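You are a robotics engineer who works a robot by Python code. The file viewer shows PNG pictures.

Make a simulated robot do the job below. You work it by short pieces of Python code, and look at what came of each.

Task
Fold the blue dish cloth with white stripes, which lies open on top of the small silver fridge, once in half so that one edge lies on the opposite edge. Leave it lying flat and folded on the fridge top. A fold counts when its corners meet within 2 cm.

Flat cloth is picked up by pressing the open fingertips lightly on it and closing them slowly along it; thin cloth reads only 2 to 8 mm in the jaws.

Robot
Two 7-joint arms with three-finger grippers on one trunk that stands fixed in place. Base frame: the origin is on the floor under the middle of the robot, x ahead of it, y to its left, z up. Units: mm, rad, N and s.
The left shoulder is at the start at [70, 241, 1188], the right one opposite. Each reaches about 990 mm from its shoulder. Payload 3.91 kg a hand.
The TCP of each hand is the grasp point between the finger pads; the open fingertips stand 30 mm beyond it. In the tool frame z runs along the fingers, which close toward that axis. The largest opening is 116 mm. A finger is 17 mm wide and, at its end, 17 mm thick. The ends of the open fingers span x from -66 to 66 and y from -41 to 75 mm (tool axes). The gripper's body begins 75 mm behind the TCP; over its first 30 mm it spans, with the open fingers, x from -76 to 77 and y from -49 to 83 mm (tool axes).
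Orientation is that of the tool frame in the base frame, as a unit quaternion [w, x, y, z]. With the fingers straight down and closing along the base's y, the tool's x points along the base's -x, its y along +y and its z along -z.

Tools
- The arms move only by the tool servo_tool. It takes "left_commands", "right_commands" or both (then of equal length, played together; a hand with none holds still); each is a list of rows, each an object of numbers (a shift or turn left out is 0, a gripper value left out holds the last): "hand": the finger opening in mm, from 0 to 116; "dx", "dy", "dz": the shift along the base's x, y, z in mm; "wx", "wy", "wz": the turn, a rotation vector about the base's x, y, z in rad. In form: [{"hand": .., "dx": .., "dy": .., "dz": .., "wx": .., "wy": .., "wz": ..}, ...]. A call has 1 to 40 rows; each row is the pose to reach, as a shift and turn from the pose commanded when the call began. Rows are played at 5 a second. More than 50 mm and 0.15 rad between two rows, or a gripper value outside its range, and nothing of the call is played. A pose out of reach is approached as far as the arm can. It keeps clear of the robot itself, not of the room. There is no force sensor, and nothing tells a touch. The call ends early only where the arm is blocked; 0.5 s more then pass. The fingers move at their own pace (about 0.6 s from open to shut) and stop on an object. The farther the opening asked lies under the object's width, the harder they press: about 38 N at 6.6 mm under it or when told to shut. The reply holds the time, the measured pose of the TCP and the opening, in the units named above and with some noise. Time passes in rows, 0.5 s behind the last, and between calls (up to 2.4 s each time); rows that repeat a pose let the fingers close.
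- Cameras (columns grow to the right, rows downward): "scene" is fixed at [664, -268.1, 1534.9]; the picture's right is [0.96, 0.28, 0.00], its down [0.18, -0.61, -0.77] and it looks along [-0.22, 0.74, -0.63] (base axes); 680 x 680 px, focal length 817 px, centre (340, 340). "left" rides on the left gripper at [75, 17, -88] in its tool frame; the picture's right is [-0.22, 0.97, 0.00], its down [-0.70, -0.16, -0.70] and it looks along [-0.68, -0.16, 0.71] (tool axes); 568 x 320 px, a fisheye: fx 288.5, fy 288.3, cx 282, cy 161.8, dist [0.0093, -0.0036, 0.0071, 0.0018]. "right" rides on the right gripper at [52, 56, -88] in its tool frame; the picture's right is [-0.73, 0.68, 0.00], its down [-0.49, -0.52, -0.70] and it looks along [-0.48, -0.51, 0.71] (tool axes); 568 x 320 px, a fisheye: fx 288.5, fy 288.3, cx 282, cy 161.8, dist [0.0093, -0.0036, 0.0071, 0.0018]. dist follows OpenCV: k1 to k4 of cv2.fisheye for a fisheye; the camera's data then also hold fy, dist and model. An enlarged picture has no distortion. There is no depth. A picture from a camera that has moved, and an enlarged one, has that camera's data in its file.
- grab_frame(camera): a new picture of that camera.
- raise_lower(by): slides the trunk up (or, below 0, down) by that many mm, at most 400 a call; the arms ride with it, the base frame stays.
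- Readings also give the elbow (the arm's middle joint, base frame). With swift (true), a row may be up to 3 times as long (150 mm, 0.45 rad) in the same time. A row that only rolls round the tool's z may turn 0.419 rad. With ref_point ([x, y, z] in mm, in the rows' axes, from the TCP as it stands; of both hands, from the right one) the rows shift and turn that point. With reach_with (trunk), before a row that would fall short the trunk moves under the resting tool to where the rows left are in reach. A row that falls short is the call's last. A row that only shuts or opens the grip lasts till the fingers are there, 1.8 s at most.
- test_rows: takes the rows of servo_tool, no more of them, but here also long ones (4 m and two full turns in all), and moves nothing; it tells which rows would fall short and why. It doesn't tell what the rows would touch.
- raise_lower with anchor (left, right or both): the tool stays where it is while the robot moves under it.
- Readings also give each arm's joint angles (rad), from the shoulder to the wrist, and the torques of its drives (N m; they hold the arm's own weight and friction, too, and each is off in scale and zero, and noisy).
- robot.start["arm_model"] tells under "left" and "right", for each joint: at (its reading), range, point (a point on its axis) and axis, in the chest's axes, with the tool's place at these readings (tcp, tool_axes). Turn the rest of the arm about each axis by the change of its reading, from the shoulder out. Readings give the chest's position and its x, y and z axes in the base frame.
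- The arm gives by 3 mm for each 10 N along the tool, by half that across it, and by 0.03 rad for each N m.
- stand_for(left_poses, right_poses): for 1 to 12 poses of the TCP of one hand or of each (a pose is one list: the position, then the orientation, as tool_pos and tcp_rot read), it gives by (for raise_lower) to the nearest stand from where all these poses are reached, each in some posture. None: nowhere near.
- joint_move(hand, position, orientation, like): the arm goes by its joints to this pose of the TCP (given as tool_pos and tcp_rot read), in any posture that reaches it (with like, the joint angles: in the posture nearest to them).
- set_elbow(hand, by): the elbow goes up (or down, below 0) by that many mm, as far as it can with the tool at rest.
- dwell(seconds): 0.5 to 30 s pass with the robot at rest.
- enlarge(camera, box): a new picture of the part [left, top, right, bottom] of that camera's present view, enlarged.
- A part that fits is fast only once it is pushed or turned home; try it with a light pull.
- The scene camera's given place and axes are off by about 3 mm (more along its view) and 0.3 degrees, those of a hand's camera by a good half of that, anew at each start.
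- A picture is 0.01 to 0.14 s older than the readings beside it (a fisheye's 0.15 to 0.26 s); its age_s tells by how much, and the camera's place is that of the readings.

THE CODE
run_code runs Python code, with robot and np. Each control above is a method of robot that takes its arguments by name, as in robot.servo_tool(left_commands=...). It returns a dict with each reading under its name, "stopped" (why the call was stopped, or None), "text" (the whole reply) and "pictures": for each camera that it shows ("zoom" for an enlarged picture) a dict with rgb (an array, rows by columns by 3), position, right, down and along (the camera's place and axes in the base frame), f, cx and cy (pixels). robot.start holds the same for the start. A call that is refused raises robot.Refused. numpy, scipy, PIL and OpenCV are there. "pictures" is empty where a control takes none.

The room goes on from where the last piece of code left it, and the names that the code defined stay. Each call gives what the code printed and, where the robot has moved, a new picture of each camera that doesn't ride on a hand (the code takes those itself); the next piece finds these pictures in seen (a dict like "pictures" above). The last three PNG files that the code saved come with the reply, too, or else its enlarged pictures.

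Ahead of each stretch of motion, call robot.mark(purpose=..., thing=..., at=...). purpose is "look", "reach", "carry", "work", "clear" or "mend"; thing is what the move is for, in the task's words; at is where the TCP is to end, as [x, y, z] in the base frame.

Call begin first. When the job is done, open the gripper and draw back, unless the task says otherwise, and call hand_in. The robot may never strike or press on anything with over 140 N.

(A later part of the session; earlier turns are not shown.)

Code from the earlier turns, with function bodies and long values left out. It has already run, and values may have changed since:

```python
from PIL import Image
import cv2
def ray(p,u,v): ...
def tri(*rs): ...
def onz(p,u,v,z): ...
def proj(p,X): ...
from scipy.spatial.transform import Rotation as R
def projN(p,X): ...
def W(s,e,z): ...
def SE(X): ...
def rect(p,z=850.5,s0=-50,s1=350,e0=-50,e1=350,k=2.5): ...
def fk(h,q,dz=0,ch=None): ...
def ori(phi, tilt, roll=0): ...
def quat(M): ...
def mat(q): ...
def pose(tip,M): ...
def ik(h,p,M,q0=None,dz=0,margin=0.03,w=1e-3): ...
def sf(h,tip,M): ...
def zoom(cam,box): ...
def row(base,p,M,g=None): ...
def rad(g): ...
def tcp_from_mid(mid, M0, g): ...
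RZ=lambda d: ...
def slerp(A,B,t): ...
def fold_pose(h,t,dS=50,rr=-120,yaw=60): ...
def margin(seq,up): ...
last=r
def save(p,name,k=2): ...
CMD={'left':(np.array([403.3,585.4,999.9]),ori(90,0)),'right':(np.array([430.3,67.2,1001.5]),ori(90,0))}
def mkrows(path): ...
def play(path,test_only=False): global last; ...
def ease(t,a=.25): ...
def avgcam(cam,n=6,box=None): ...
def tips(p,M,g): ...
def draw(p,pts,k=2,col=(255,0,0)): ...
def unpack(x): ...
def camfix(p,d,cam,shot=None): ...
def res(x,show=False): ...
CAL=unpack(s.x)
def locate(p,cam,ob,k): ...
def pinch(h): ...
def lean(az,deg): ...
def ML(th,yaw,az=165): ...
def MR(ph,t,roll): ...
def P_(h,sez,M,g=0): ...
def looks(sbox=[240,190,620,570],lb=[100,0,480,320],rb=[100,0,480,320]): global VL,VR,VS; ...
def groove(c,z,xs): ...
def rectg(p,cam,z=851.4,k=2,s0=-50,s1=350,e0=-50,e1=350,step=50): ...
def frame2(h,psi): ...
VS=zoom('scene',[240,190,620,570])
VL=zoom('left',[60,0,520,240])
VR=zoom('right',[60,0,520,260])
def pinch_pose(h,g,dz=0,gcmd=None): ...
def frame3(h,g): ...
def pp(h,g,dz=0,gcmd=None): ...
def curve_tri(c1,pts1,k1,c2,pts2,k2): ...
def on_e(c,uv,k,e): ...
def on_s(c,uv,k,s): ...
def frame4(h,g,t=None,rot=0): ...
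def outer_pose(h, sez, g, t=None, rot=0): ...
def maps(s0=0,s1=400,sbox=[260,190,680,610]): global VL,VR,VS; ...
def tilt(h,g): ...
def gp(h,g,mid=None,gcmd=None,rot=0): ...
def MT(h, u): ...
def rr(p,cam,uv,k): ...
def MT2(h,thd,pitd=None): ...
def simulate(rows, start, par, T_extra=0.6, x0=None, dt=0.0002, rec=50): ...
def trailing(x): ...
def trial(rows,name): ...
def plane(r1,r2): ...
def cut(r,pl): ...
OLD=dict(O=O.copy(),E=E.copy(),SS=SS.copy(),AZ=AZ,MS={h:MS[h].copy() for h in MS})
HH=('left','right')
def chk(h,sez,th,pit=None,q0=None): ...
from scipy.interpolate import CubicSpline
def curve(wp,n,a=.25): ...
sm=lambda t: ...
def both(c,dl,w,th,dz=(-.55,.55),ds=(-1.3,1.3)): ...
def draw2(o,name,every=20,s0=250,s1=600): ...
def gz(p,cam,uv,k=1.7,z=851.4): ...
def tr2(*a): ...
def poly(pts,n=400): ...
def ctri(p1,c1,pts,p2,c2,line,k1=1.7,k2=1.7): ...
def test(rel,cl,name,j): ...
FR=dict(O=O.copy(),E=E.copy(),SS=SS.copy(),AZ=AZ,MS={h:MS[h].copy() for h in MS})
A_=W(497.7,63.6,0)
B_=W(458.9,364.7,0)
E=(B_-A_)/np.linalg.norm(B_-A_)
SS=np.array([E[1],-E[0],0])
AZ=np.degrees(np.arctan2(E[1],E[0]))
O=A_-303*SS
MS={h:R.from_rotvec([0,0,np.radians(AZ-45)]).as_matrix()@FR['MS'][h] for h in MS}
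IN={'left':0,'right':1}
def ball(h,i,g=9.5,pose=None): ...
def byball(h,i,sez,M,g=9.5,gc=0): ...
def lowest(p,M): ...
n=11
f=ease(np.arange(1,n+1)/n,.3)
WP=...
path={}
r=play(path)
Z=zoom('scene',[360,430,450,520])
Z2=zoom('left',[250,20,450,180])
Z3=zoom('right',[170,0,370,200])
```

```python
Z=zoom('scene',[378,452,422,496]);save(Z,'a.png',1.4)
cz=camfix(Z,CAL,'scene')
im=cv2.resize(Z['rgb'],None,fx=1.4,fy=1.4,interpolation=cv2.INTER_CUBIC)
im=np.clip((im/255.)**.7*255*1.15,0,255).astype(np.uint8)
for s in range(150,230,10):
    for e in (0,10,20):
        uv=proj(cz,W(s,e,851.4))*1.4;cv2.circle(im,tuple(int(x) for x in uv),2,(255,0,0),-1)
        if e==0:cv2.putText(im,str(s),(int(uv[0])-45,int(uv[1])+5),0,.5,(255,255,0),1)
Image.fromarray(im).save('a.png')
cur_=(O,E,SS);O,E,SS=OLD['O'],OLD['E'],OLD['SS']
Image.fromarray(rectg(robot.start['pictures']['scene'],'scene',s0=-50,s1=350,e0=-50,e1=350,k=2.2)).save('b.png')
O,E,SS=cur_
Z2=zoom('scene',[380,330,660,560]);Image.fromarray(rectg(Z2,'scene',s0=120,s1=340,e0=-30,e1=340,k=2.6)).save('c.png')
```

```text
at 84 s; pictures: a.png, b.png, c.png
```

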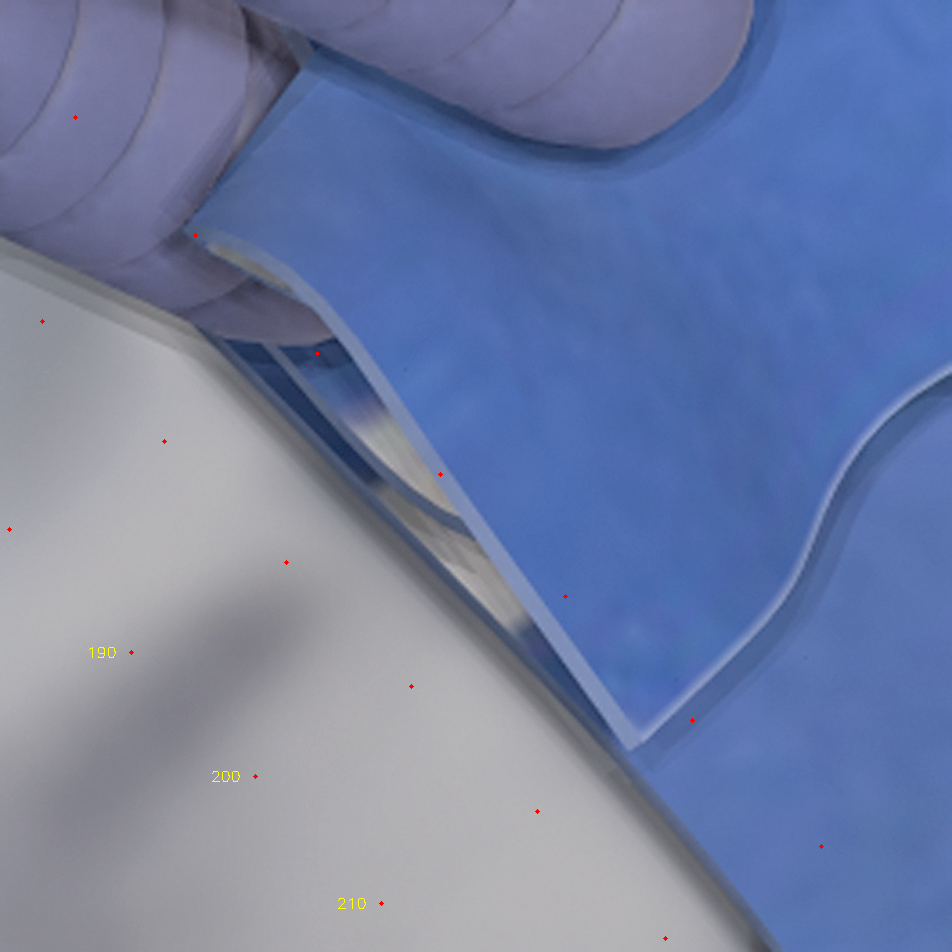

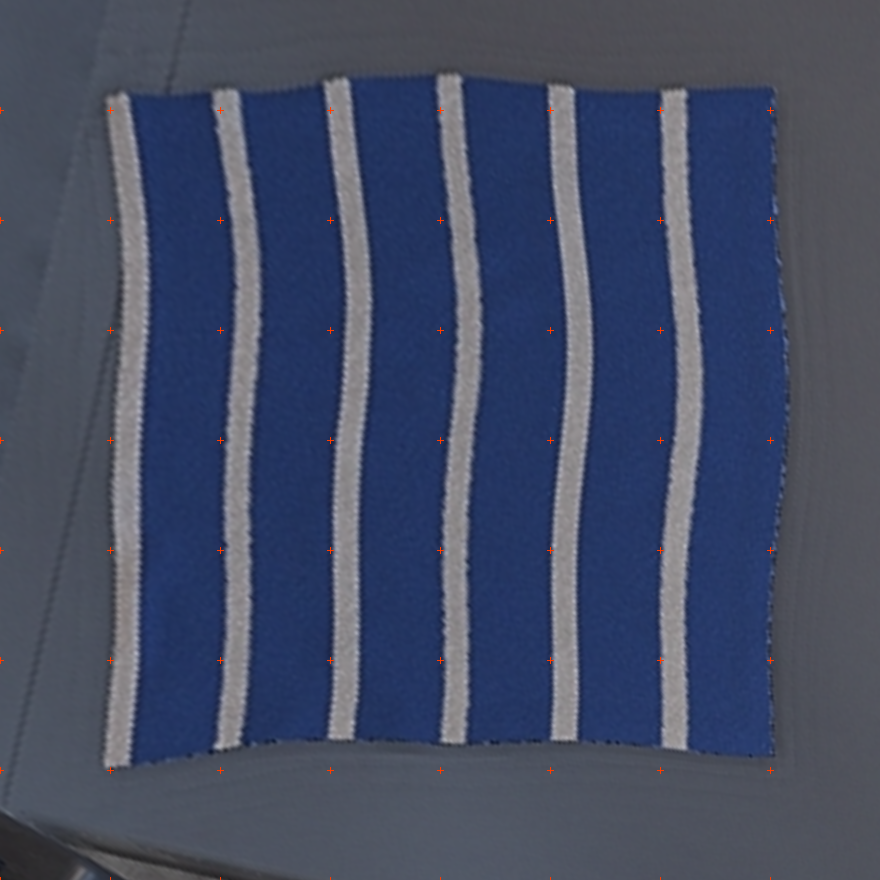

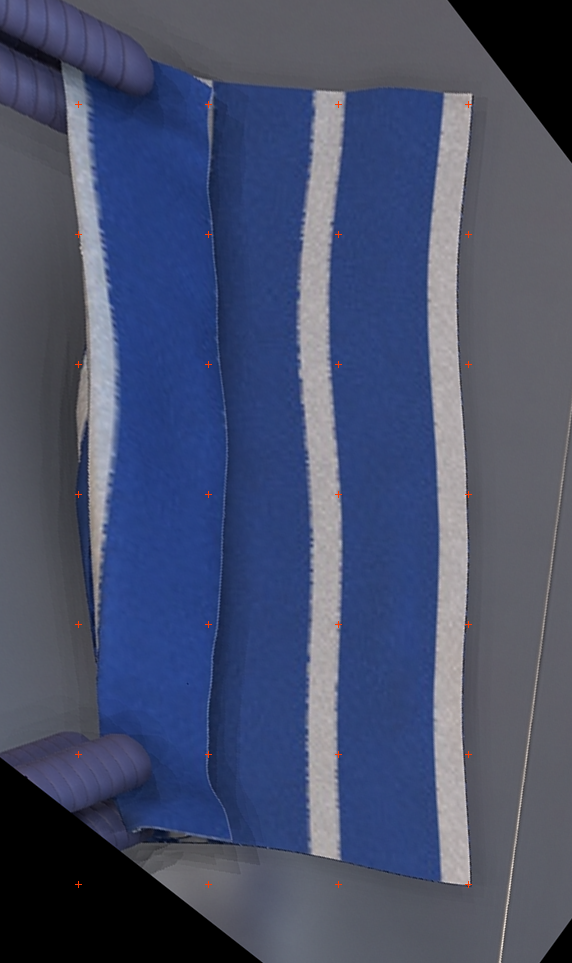

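```python
path={}
for h,z1,de in (('left',857.9,2.5),('right',859.0,4)):
    b0=ball(h,IN[h]);M=CMD[h][1]
    seq=[(0,de*.7,(b0[2]+z1)/2),(0,de,z1+.5),(-1,de,z1),(-4,de,z1),(-8,de,z1),(-11,de,z1),(-12,de,z1)]
    path[h]=[byball(h,IN[h],(b0[0]+a,b0[1]+b,z),M) for a,b,z in seq]
robot.mark(purpose='work',thing='blue dish cloth: roll the fold back toward the middle stripe',at=[float(x) for x in path['right'][-1][0]])
r=play(path)
if r:
    VS=zoom('scene',[320,270,680,630]);VL=zoom('left',[40,0,528,320]);VR=zoom('right',[40,0,528,320]);save(VS,'s.png',1.7)
    Image.fromarray(np.hstack([rectg(VL,'left',s0=90,s1=340,e0=-30,e1=340,k=2.6),rectg(VR,'right',s0=90,s1=340,e0=-30,e1=340,k=2.6)])).save('b.png')
    def nearzoom(box=[366,440,422,496]):
        Z=zoom('scene',box);cz=camfix(Z,CAL,'scene')
        im=cv2.resize(Z['rgb'],None,fx=1.4,fy=1.4,interpolation=cv2.INTER_CUBIC)
        im=np.clip((im/255.)**.7*255*1.15,0,255).astype(np.uint8)
        for s in range(120,320,10):
            for e in (0,10,20):
                uv=proj(cz,W(s,e,851.4))*1.4;cv2.circle(im,tuple(int(x) for x in uv),2,(255,0,0),-1)
                if e==0:cv2.putText(im,str(s),(int(uv[0])-45,int(uv[1])+5),0,.5,(255,255,0),1)
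        Image.fromarray(im).save('a.png')
    nearzoom()
    for h in HH: print(h,[SE(t).round(1) for t in tips(np.array(last[h+'_tool_pos']),mat(last[h+'_tcp_rot']),9.5)])
```

```text
left 7 rows, max step [4. 0.]
right 7 rows, max step [4.104 0.   ]
every row is in reach
time_s: 85.3
left_tool_pos: [684.7, 558.9, 882.0]
left_tcp_rot: [-0.072, 0.807, -0.485, 0.328]
left_finger_gap: 8.3
left_joint angles: [2.344, 0.351, -0.576, 1.51, 1.489, -0.888, 0.738]
left_joint torques: [20.53, -11.29, -1.54, -8.6, 0.26, -0.09, 0.08]
left_elbow: [329.8, 385.9, 1306.5]
right_tool_pos: [526.8, 341.9, 884.0]
right_tcp_rot: [0.066, 0.712, 0.568, 0.409]
right_finger_gap: 8.3
right_joint angles: [1.695, -0.243, 1.354, 1.562, 0.405, 1.398, 0.326]
right_joint torques: [19.07, 0.48, 12.58, -2.34, -0.39, -0.39, 0.25]
right_elbow: [420.7, -121.9, 1123.5]
left joints allow a turn about the tool's z of: [3.84, -2.269]
right joints allow a turn about the tool's z of: [3.142, -1.571]
trunk travel left (down, up): [-625.0, 215.0]
chest position: [4.7, 2.5, 1086.7]
chest axes: [[1.0, -0.0001, -0.0037], [0.0001, 1.0, -0.0023], [0.0037, 0.0023, 1.0]]
left pos err [-1.1 -0.8  1.7] rot err [-0.001  0.002 -0.   ]
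right pos err [-2.2 -1.3  1.4] rot err [-0.002 -0.    -0.   ]
left [array([162.1, 276.7, 859.6]), array([158.7, 299.1, 863. ]), array([176. , 288.4, 873.5])]
right [array([177.3,  32.8, 877.3]), array([167.1,  21.1, 860.4]), array([155.4,  37. , 872. ])]
at 85 s; pictures: scene, s.png, b.png, a.png
```

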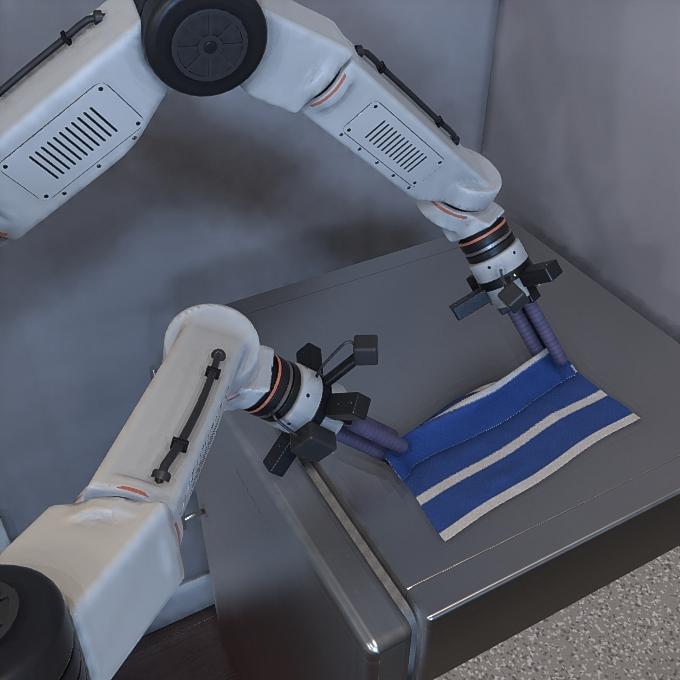

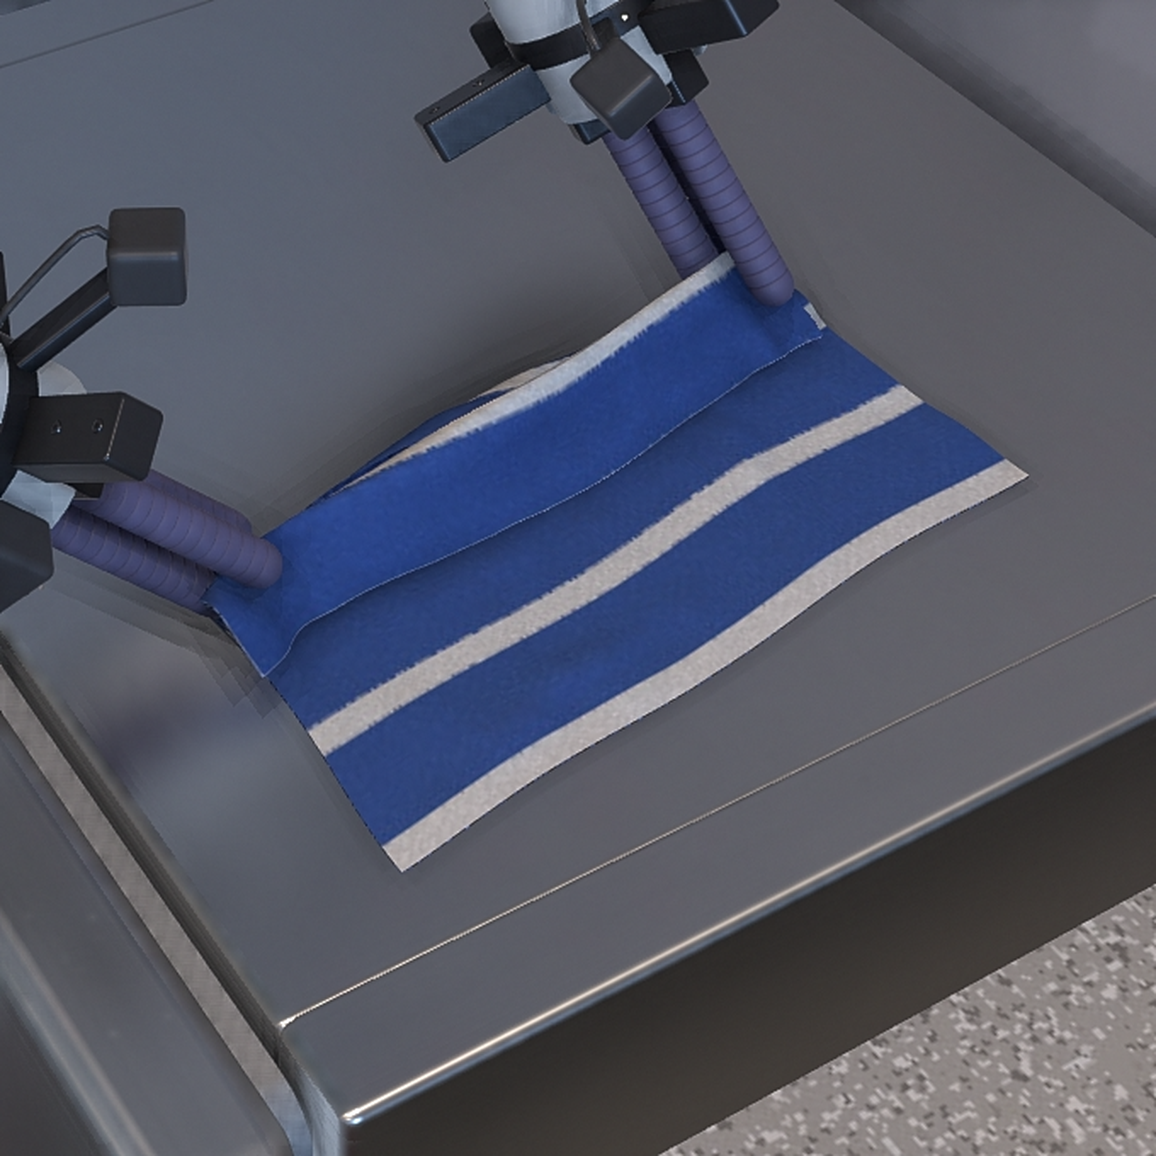

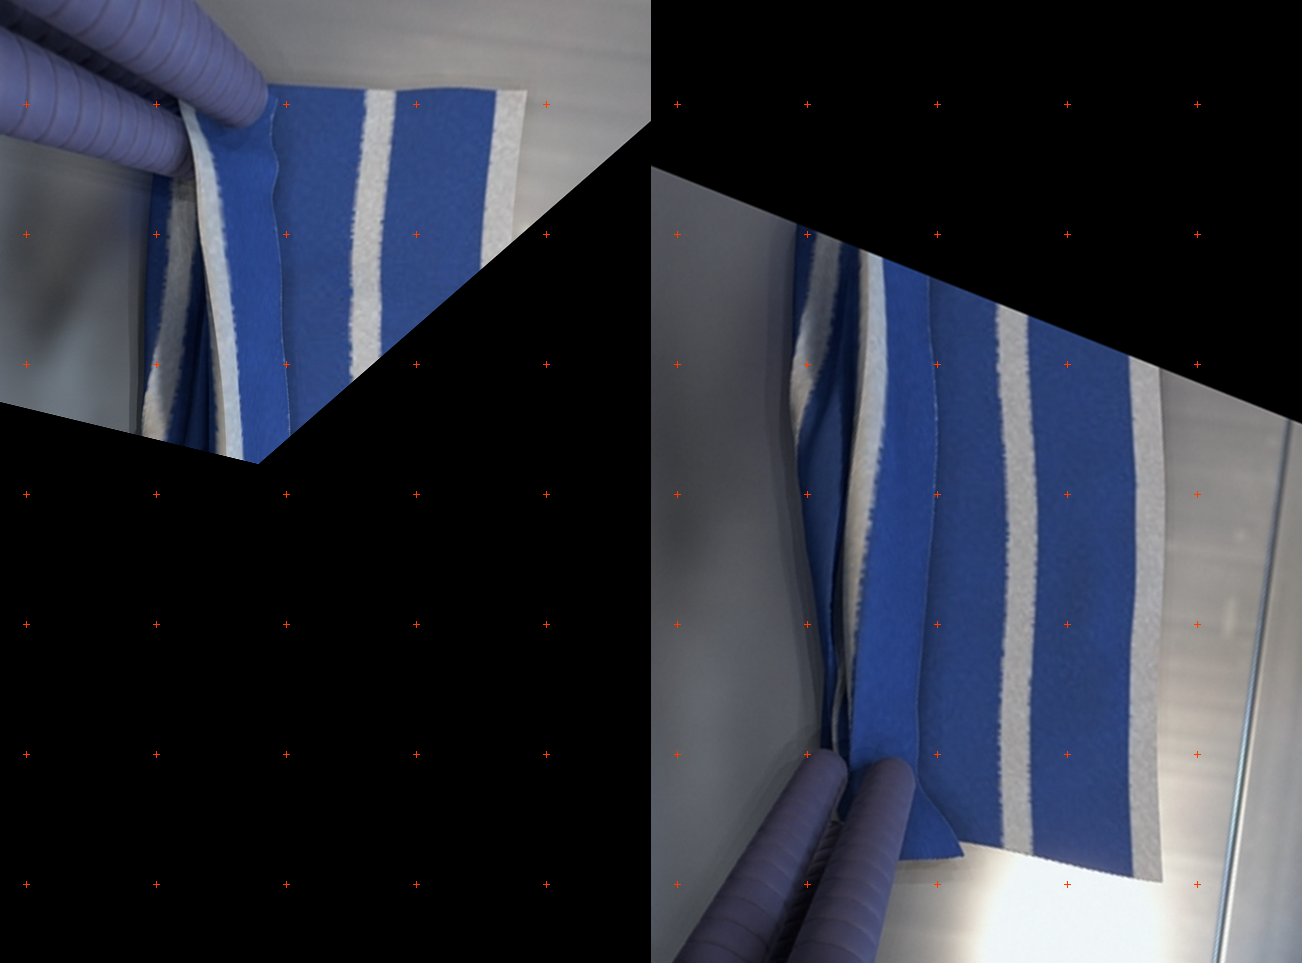

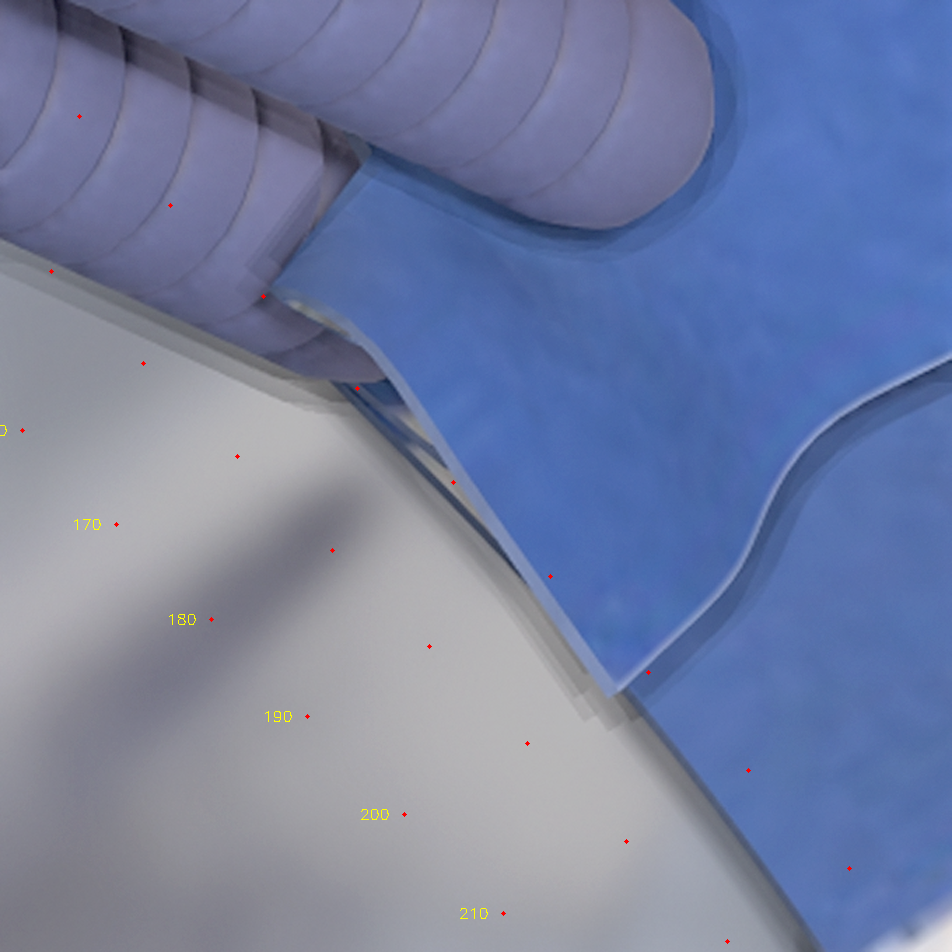

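```python
print('A',gz(VS,'scene',(401,871)),'B',gz(VS,'scene',(1029,477)))
def sim3(rows,start,par,x0,rest0=None,T_extra=.5,dt=3e-4,rec=33):
    # rows: (s,H,lean) of the slot; par: c, yield angle, mu, extra clamp angle, L
    c,yl,mu,ex,L=[np.array(a,float)[:,None] for a in zip(*par)]
    n=15;h=L/n;B=9810*c**3;x=x0.copy();v=np.zeros_like(x)
    rest=np.zeros((len(par),n-1)) if rest0 is None else rest0.copy()
    RS=np.vstack([start,rows]).astype(float);ts=np.arange(len(RS))*.2;a1=RS[0].copy();a2=a1.copy();out=[]
    for k in range(int((ts[-1]+T_extra)/dt)):
        aim=np.array([np.interp(k*dt,ts,RS[:,i]) for i in range(3)]);a1+=(aim-a1)*dt/.1;a2+=(a1-a2)*dt/.1
        d=np.diff(x,axis=1);l=np.linalg.norm(d,axis=2);u=d/l[...,None];nn=np.stack([-u[...,1],u[...,0]],-1)
        th=np.arctan2(u[:,:-1,0]*u[:,1:,1]-u[:,:-1,1]*u[:,1:,0],(u[:,:-1]*u[:,1:]).sum(-1))
        th=np.where(th-rest<-np.pi,th+2*np.pi,th)
        rest=np.clip(rest,th-yl,th+yl)
        om=(np.diff(v,axis=1)*nn).sum(-1)/l
        Mo=B*(th*.6+.4*(th-rest)*np.where(yl<3,2.5,1)+.004*np.diff(om,axis=1))/h
        Mp=np.pad(Mo,((0,0),(1,1)));Mp[:,0]=2*B[:,0]*(np.arctan2(u[:,0,0],-u[:,0,1])-np.radians(a2[2]+ex[:,0]))/h[:,0]
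        Q=(Mp[:,1:]-Mp[:,:-1])/l;F=np.zeros_like(x);F[:,1:]+=Q[...,None]*nn;F[:,:-1]-=Q[...,None]*nn
        v+=dt*(F/h[...,None]-3*v);v[...,1]-=9810*dt
        p=x+v*dt;p[:,0]=a2[:2];mm=np.where(np.arange(n+1)[None]<x[...,0].argmin(1)[:,None],.9,mu)
        for it in range(2):
            for o in(0,1):
                d=p[:,o+1::2]-p[:,o:-1:2];l=np.linalg.norm(d,axis=2);cc=d*((l-h)/l)[...,None]
                w=np.full(cc.shape[1],.5)
                if o==0:w[0]=0
                p[:,o:-1:2]+=cc*w[None,:,None];p[:,o+1::2]-=cc*(1-w)[None,:,None]
            pn=np.maximum(-p[...,1],0);p[...,1]+=pn
            dx=p[...,0]-x[...,0];p[...,0]-=np.clip(dx,-mm*pn,mm*pn)
        v=(p-x)/dt;x=p
        if k%rec==0:out.append(x.copy())
    return np.array(out),rest
PAR3=[(c,yl,.45,ex,196) for c in (15,22) for yl in (9,.35) for ex in (0,35)]
x0=np.zeros((len(PAR3),16,2))
for i in range(16): x0[:,i]=(235+i*196/15*np.sqrt(1-(100/196)**2),100*(1-i/15))
o,r0=sim3([(215,100,38),(195,100,38),(175,100,38),(163,100,38)],(235,100,38),PAR3,x0);xs=o[-1].copy();print(xs[:,-1,0].round())
xs[...,0]+=(0*xs[:,-1,0])[:,None]
o,r1=sim3([(166,92,39),(171,78,41),(178,64,43),(186,52,45),(189,41,45),(188,32,45),(186,25,45),(184,21,45)],(163,100,38),PAR3,xs,r0);xs1=o[-1]
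def rep(o):
    x=o[-1];fo=x[...,0].min(1);print('edge',x[:,-1,0].round(),'lower len',(x[:,-1,0]-fo).round(),'slot-fold',(x[:,0,0]-fo).round())
rep(o);draw2(o,'a.png',every=15,s0=110,s1=330)
```

```text
A [287.3   1.6 851.4] B [290.7 305.7 851.4]
[299. 300. 298. 299. 302. 305. 303. 305.]
edge [298. 300. 298. 299. 302. 305. 302. 305.] lower len [144. 144. 144. 138. 144. 144. 144. 141.] slot-fold [29. 28. 30. 23. 26. 23. 26. 20.]
at 85 s; pictures: a.png
```

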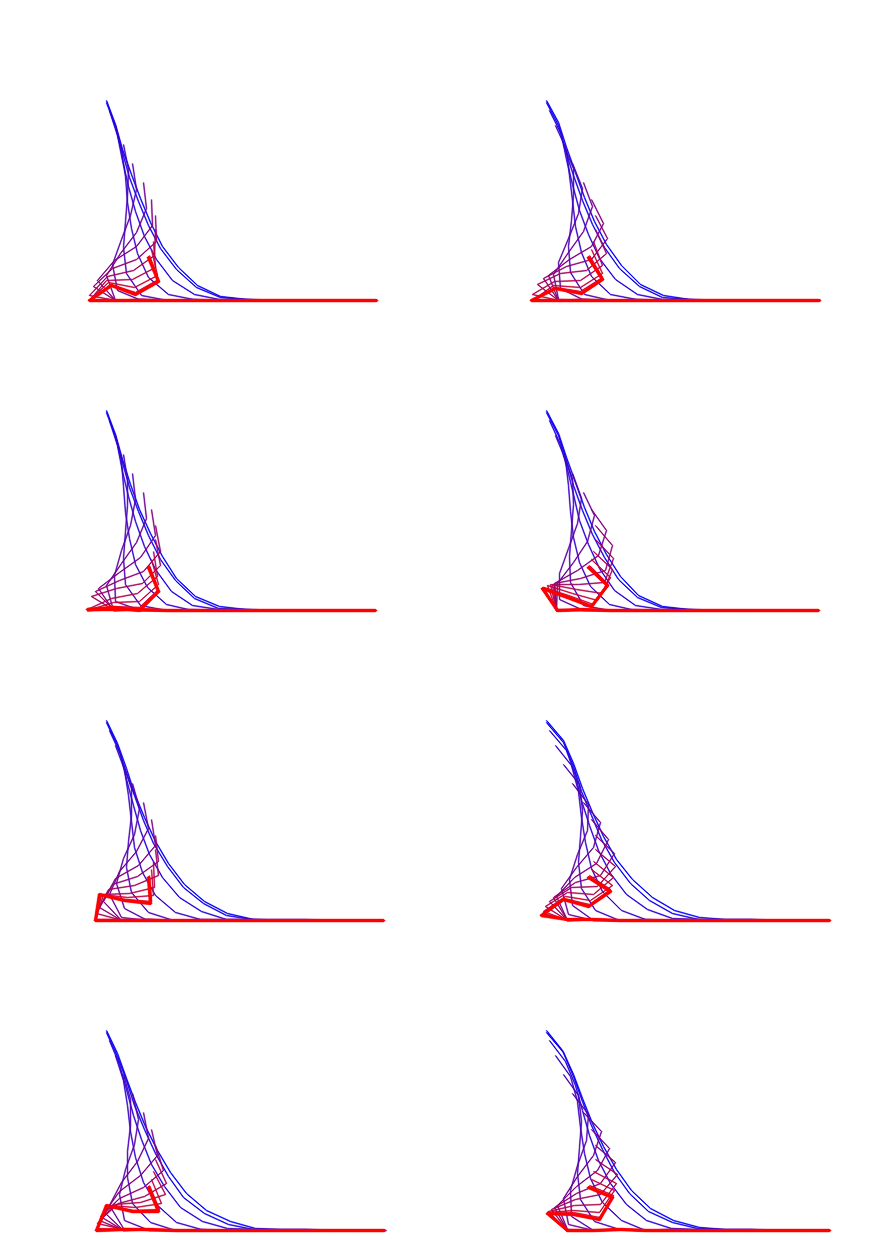

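```python
PAR3=[(c,yl,.45,ex,L) for L in (196,186) for c in (17,24) for yl in (9,.3) for ex in (10,50)]
x0=np.zeros((len(PAR3),16,2));Ls=np.array([p[4] for p in PAR3])
for i in range(16): x0[:,i,0]=235+i*Ls/15*np.sqrt(1-(100/Ls)**2);x0[:,i,1]=100*(1-i/15)
o,r0=sim3([(215,100,38),(195,100,38),(175,100,38),(163,100,38)],(235,100,38),PAR3,x0);xs=o[-1].copy()
o,r1=sim3([(166,92,39),(171,78,41),(178,64,43),(186,52,45),(189,41,45),(188,32,45),(186,25,45),(184,17,45)],(163,100,38),PAR3,xs,r0);xs1=o[-1].copy();rep(o)
def tryp(rows,name=None):
    o,_=sim3(rows,(184,17,45),PAR3,xs1,r1);print(rows[-1]);x=o[-1];fo=x[...,0].min(1)
    # material at the fold from the turning point
    print('  moved',(x[:,-1,0]-xs1[:,-1,0]).round(),'\n  lower',(x[:,-1,0]-fo).round(),'\n  slot-fold',(x[:,0,0]-fo).round())
    if name:draw2(o[:,[1,3,5,7,9,11,13,15]],name,every=15,s0=110,s1=330)
    return o
_=tryp([(176,30,38),(162,44,25),(148,50,14),(144,44,10),(150,37,10),(160,32,12),(168,29,20),(170,25,35),(170,20,45),(170,17,45)],'a.png')
_=tryp([(176,30,42),(160,42,38),(146,46,35),(140,40,35),(146,33,35),(156,28,38),(164,24,42),(168,20,45),(170,17,45)],'b.png')
_=tryp([(176,24,45),(164,27,45),(152,26,45),(146,22,45),(148,18,45),(158,17,45),(170,17,45)])
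```

```text
edge [299. 301. 299. 301. 304. 306. 303. 305. 288. 290. 288. 290. 292. 295.
 292. 295.] lower len [144. 143. 143. 131. 144. 143. 142. 130. 136. 124. 130. 123. 136. 132.
 134. 123.] slot-fold [29. 26. 28. 14. 24. 21. 23.  9. 32. 18. 27. 17. 28. 22. 26. 12.]
(170, 17, 45)
  moved [ 0.  0. -0. -0.  1.  1. -1.  1.  0.  0.  0. -0.  1.  1.  1.  1.] 
  lower [157. 145. 144. 144. 157. 149. 143. 136. 139. 136. 138. 124. 147. 137.
 147. 125.] 
  slot-fold [27. 13. 15. 13. 22. 13. 11.  0. 21. 16. 20.  4. 24. 11. 24.  0.]
(170, 17, 45)
  moved [ 0.  0. -0. -0.  1.  1. -0.  1.  0.  0. -0. -0.  1.  1. -1.  1.] 
  lower [157. 145. 144. 144. 157. 150. 143. 136. 141. 136. 136. 124. 147. 138.
 136. 125.] 
  slot-fold [27. 13. 15. 13. 22. 13. 11.  0. 23. 16. 19.  4. 24. 11. 15.  0.]
(170, 17, 45)
  moved [-0. -0. -0. -0. -0.  3. -0.  0.  0. -0. -0. -0. -0.  5. -1.  0.] 
  lower [157. 144. 144. 144. 157. 139. 143. 136. 143. 136. 136. 124. 147. 130.
 136. 125.] 
  slot-fold [28. 12. 14. 12. 23.  0. 10.  0. 25. 16. 18.  3. 24.  0. 14.  0.]
at 85 s; pictures: a.png, b.png
```

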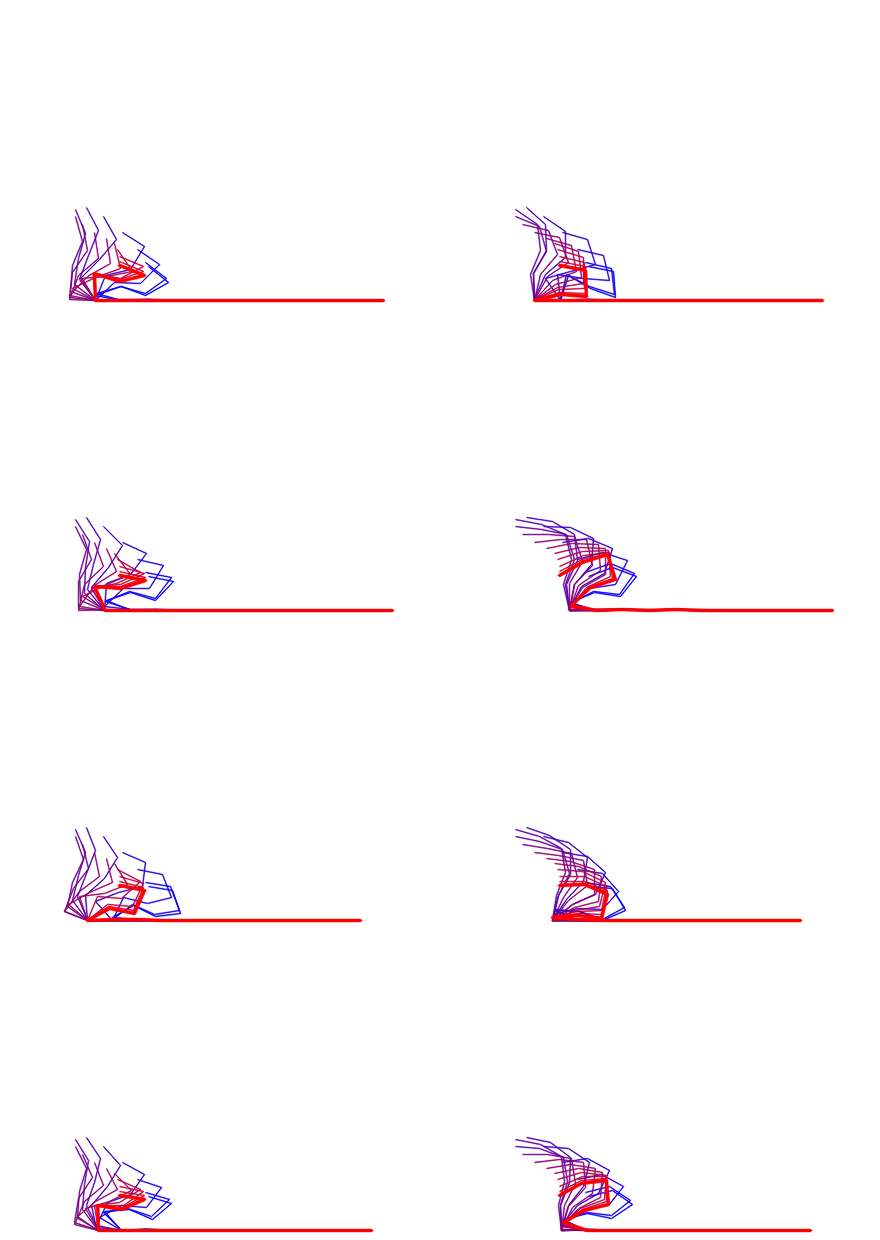

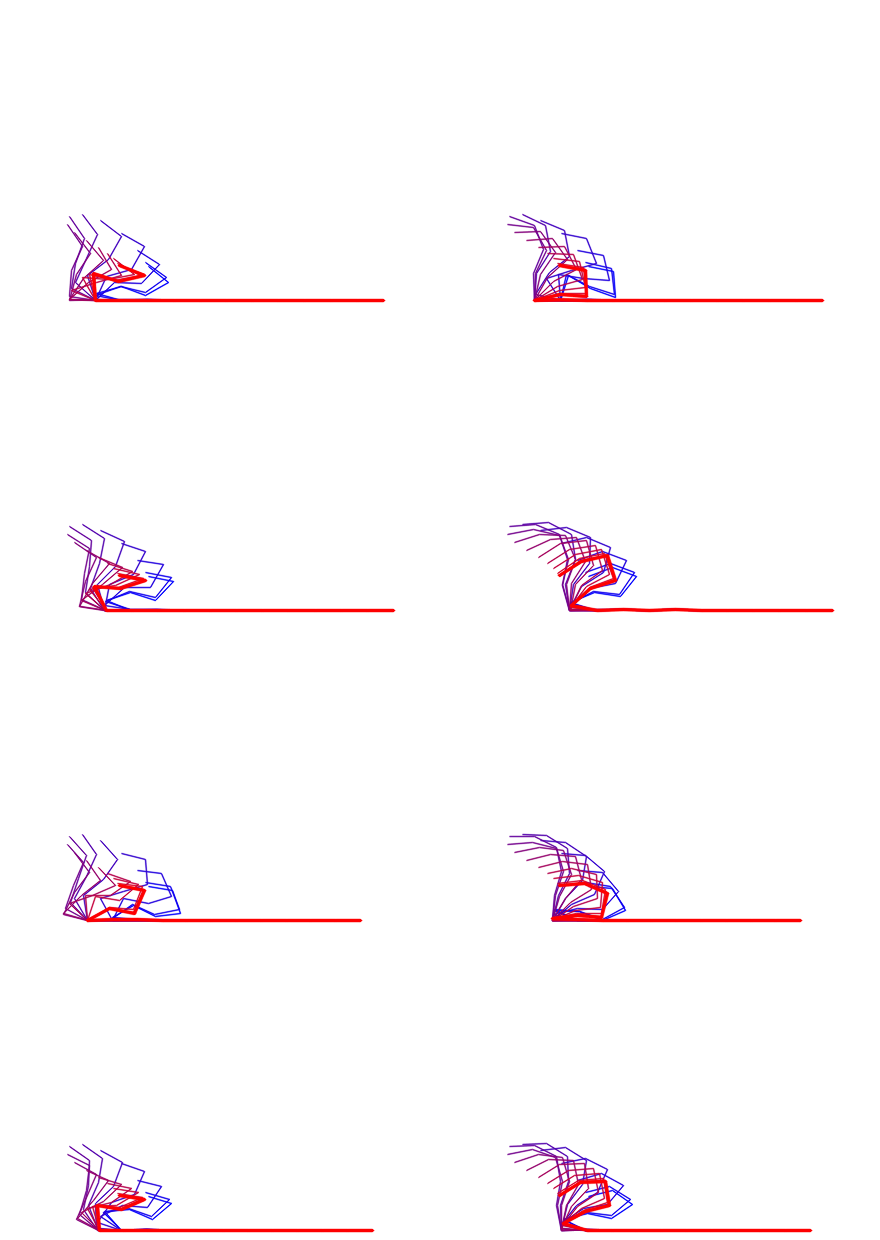

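```python
for sx in (178,168):
    _=tryp([(182,24,42),(sx,29,34),(sx,29,28),(sx,25,18),(sx,20,8),(sx,15,0),(sx,11,0)],'a.png')
for sx in (178,):
    _=tryp([(176,27,38),(162,34,25),(156,34,12),(164,31,12),(sx-2,29,22),(sx,25,18),(sx,20,8),(sx,15,0),(sx,11,0)],'b.png')
```

```text
(178, 11, 0)
  moved [ 0. -0. -0.  0. -0.  0. -1.  0. -0. -0. -0.  0. -0. -0. -4. -0.] 
  lower [156. 144. 143. 142. 157. 156. 143. 130. 142. 136. 136. 124. 148. 136.
 136. 123.] 
  slot-fold [35. 20. 23. 19. 31. 28. 19.  3. 33. 25. 27. 11. 33. 20. 26.  6.]
(168, 11, 0)
  moved [-0. -0. -0. -0.  0. -0. -2.  0.  0.  0. -0. -0.  0.  1. -3.  0.] 
  lower [157. 144. 144. 144. 161. 144. 143. 138. 149. 149. 136. 124. 149. 149.
 144. 127.] 
  slot-fold [26. 11. 13. 11. 25.  6. 11.  0. 29. 27. 17.  2. 24. 21. 23.  0.]
(178, 11, 0)
  moved [ 0.  0. -0. -0.  0.  1. -2. -0.  0. -0. -1. -0.  0.  0. -8. -0.] 
  lower [157. 144. 143. 143. 157. 156. 143. 130. 142. 136. 136. 124. 148. 136.
 136. 123.] 
  slot-fold [35. 20. 23. 20. 31. 27. 20.  3. 33. 25. 27. 11. 33. 20. 30.  7.]
at 85 s; pictures: a.png, b.png
```

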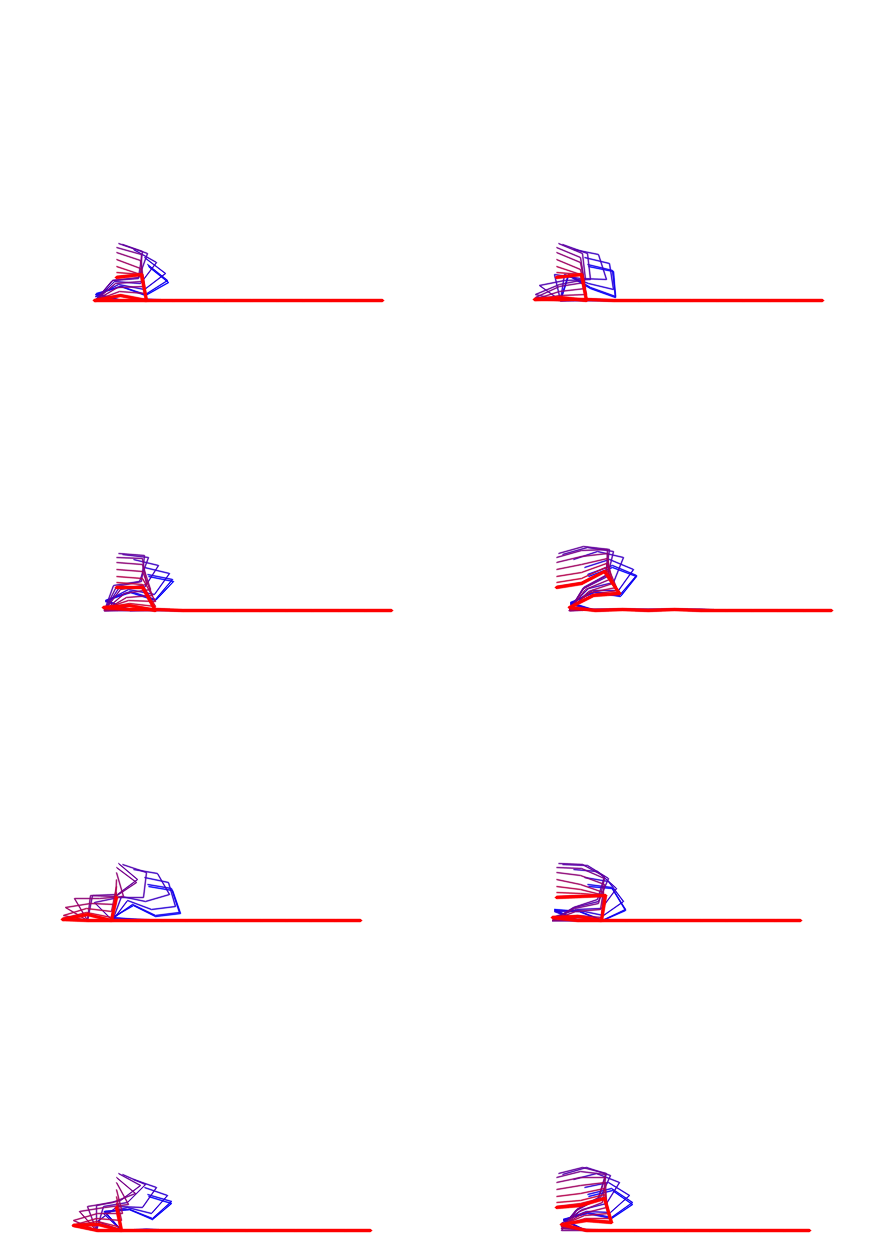

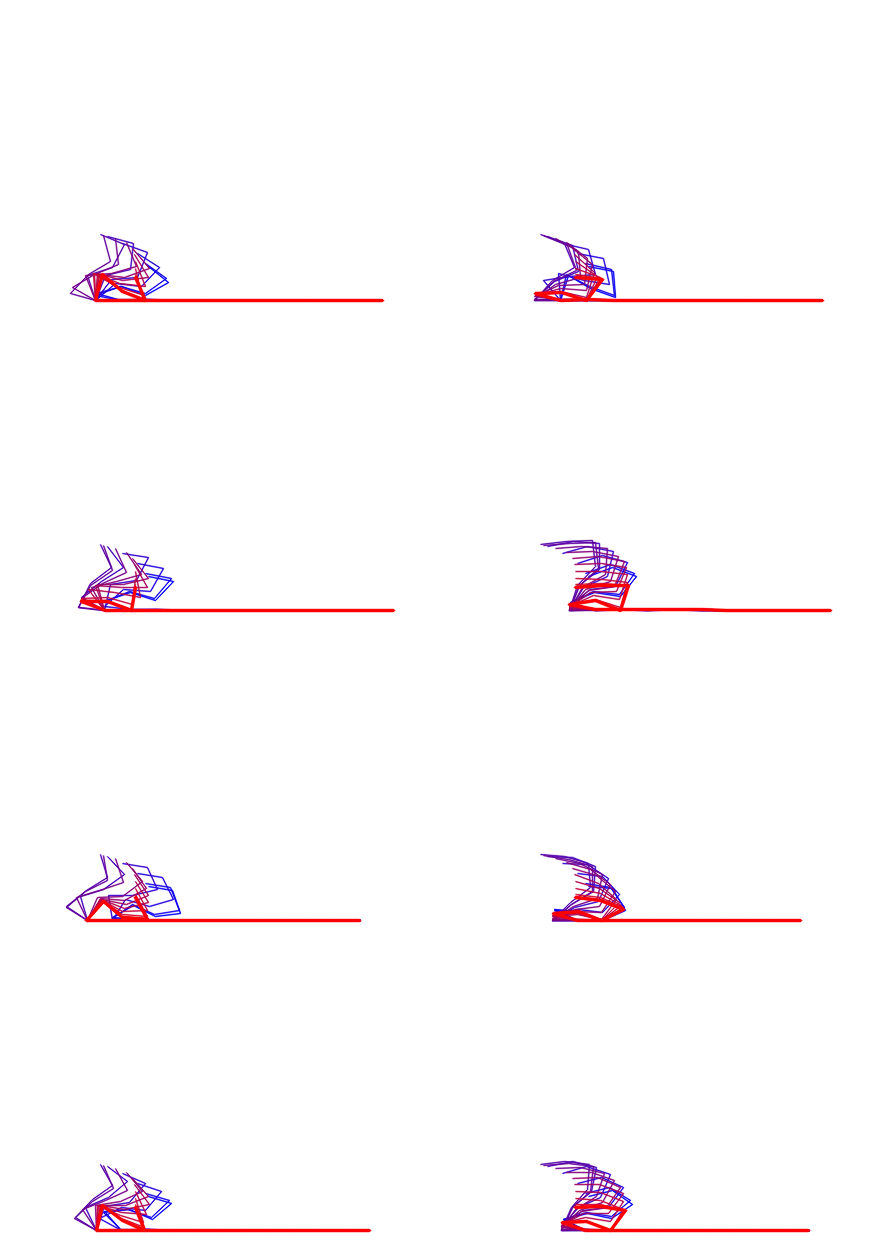

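```python
O=O+(289-303)*SS+1.6*E
print([ball(h,IN[h]).round(1) for h in HH])
path={};n=8
for h,wp,M1 in (('left',[(174,276,870),(167,276,878),(158,276,881)],MT2('left',20)),('right',[(178,22,872),(167,21.5,881),(153,21,884)],MT2('right',20,6))):
    C,f=curve([ball(h,IN[h])]+wp,n,.3)
    path[h]=[byball(h,IN[h],c,slerp(CMD[h][1],M1,t)) for c,t in zip(C,f)]
    print(h,[ball(h,i,pose=path[h][-1]).round(1) for i in range(3)])
robot.mark(purpose='work',thing='blue dish cloth: roll the fold back to the middle stripe',at=[float(x) for x in path['right'][-1][0]])
r=play(path)
def look2(nb=[352,420,432,500]):
    global VS,VL,VR
    VS=zoom('scene',[310,260,670,620]);VL=zoom('left',[40,0,528,320]);VR=zoom('right',[40,0,528,320]);save(VS,'s.png',1.7)
    Image.fromarray(np.hstack([rectg(VL,'left',s0=90,s1=340,e0=-30,e1=340,k=2.6),rectg(VR,'right',s0=90,s1=340,e0=-30,e1=340,k=2.6)])).save('b.png')
    nearzoom(nb)
    for h in HH: print(h,[SE(t).round(1) for t in tips(np.array(last[h+'_tool_pos']),mat(last[h+'_tcp_rot']),max(9.5,last[h+'_finger_gap']))])
if r: look2()
```

```text
[array([176.5, 276.4, 857.9]), array([182. ,  21.9, 859. ])]
left [array([158., 276., 881.]), array([156.4, 298.4, 885.5]), array([176.5, 287.7, 887.7])]
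right [array([170.6,  33.5, 891.8]), array([153.,  21., 884.]), array([149.1,  40.9, 894.8])]
left 8 rows, max step [6.047 0.078]
right 8 rows, max step [7.447 0.092]
every row is in reach
time_s: 87.3
left_tool_pos: [679.1, 563.5, 907.5]
left_tcp_rot: [-0.094, 0.834, -0.531, 0.119]
left_finger_gap: 8.3
left_joint angles: [2.218, 0.054, -0.777, 1.405, 1.225, -1.018, 1.187]
left_joint torques: [25.22, -6.96, -6.56, -8.93, 0.36, 0.26, -0.01]
left_elbow: [377.1, 283.9, 1293.1]
right_tool_pos: [515.4, 356.8, 908.7]
right_tcp_rot: [-0.073, 0.832, 0.496, 0.24]
right_finger_gap: 8.3
right_joint angles: [1.607, -0.253, 1.588, 1.356, 0.808, 1.461, 0.178]
right_joint torques: [20.93, 0.59, 14.26, -1.16, -0.56, -0.72, 0.21]
right_elbow: [422.3, -118.3, 1105.8]
left joints allow a turn about the tool's z of: [5.411, -1.745]
right joints allow a turn about the tool's z of: [3.142, -3.316]
trunk travel left (down, up): [-625.0, 215.0]
chest position: [5.4, 2.7, 1087.7]
chest axes: [[1.0, 0.0, -0.0045], [0.0, 1.0, -0.0023], [0.0045, 0.0023, 1.0]]
left pos err [-0.  -0.8  2.2] rot err [-0.002 -0.    -0.003]
right pos err [-2.1 -1.9 -0.3] rot err [0.003 0.004 0.002]
left [array([158.5, 275.3, 883.2]), array([156.9, 297.8, 887.7]), array([177., 287., 890.])]
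right [array([170. ,  30.7, 891.4]), array([152.4,  18.2, 883.7]), array([148.5,  38.1, 894.5])]
at 88 s; pictures: scene, s.png, b.png, a.png
```

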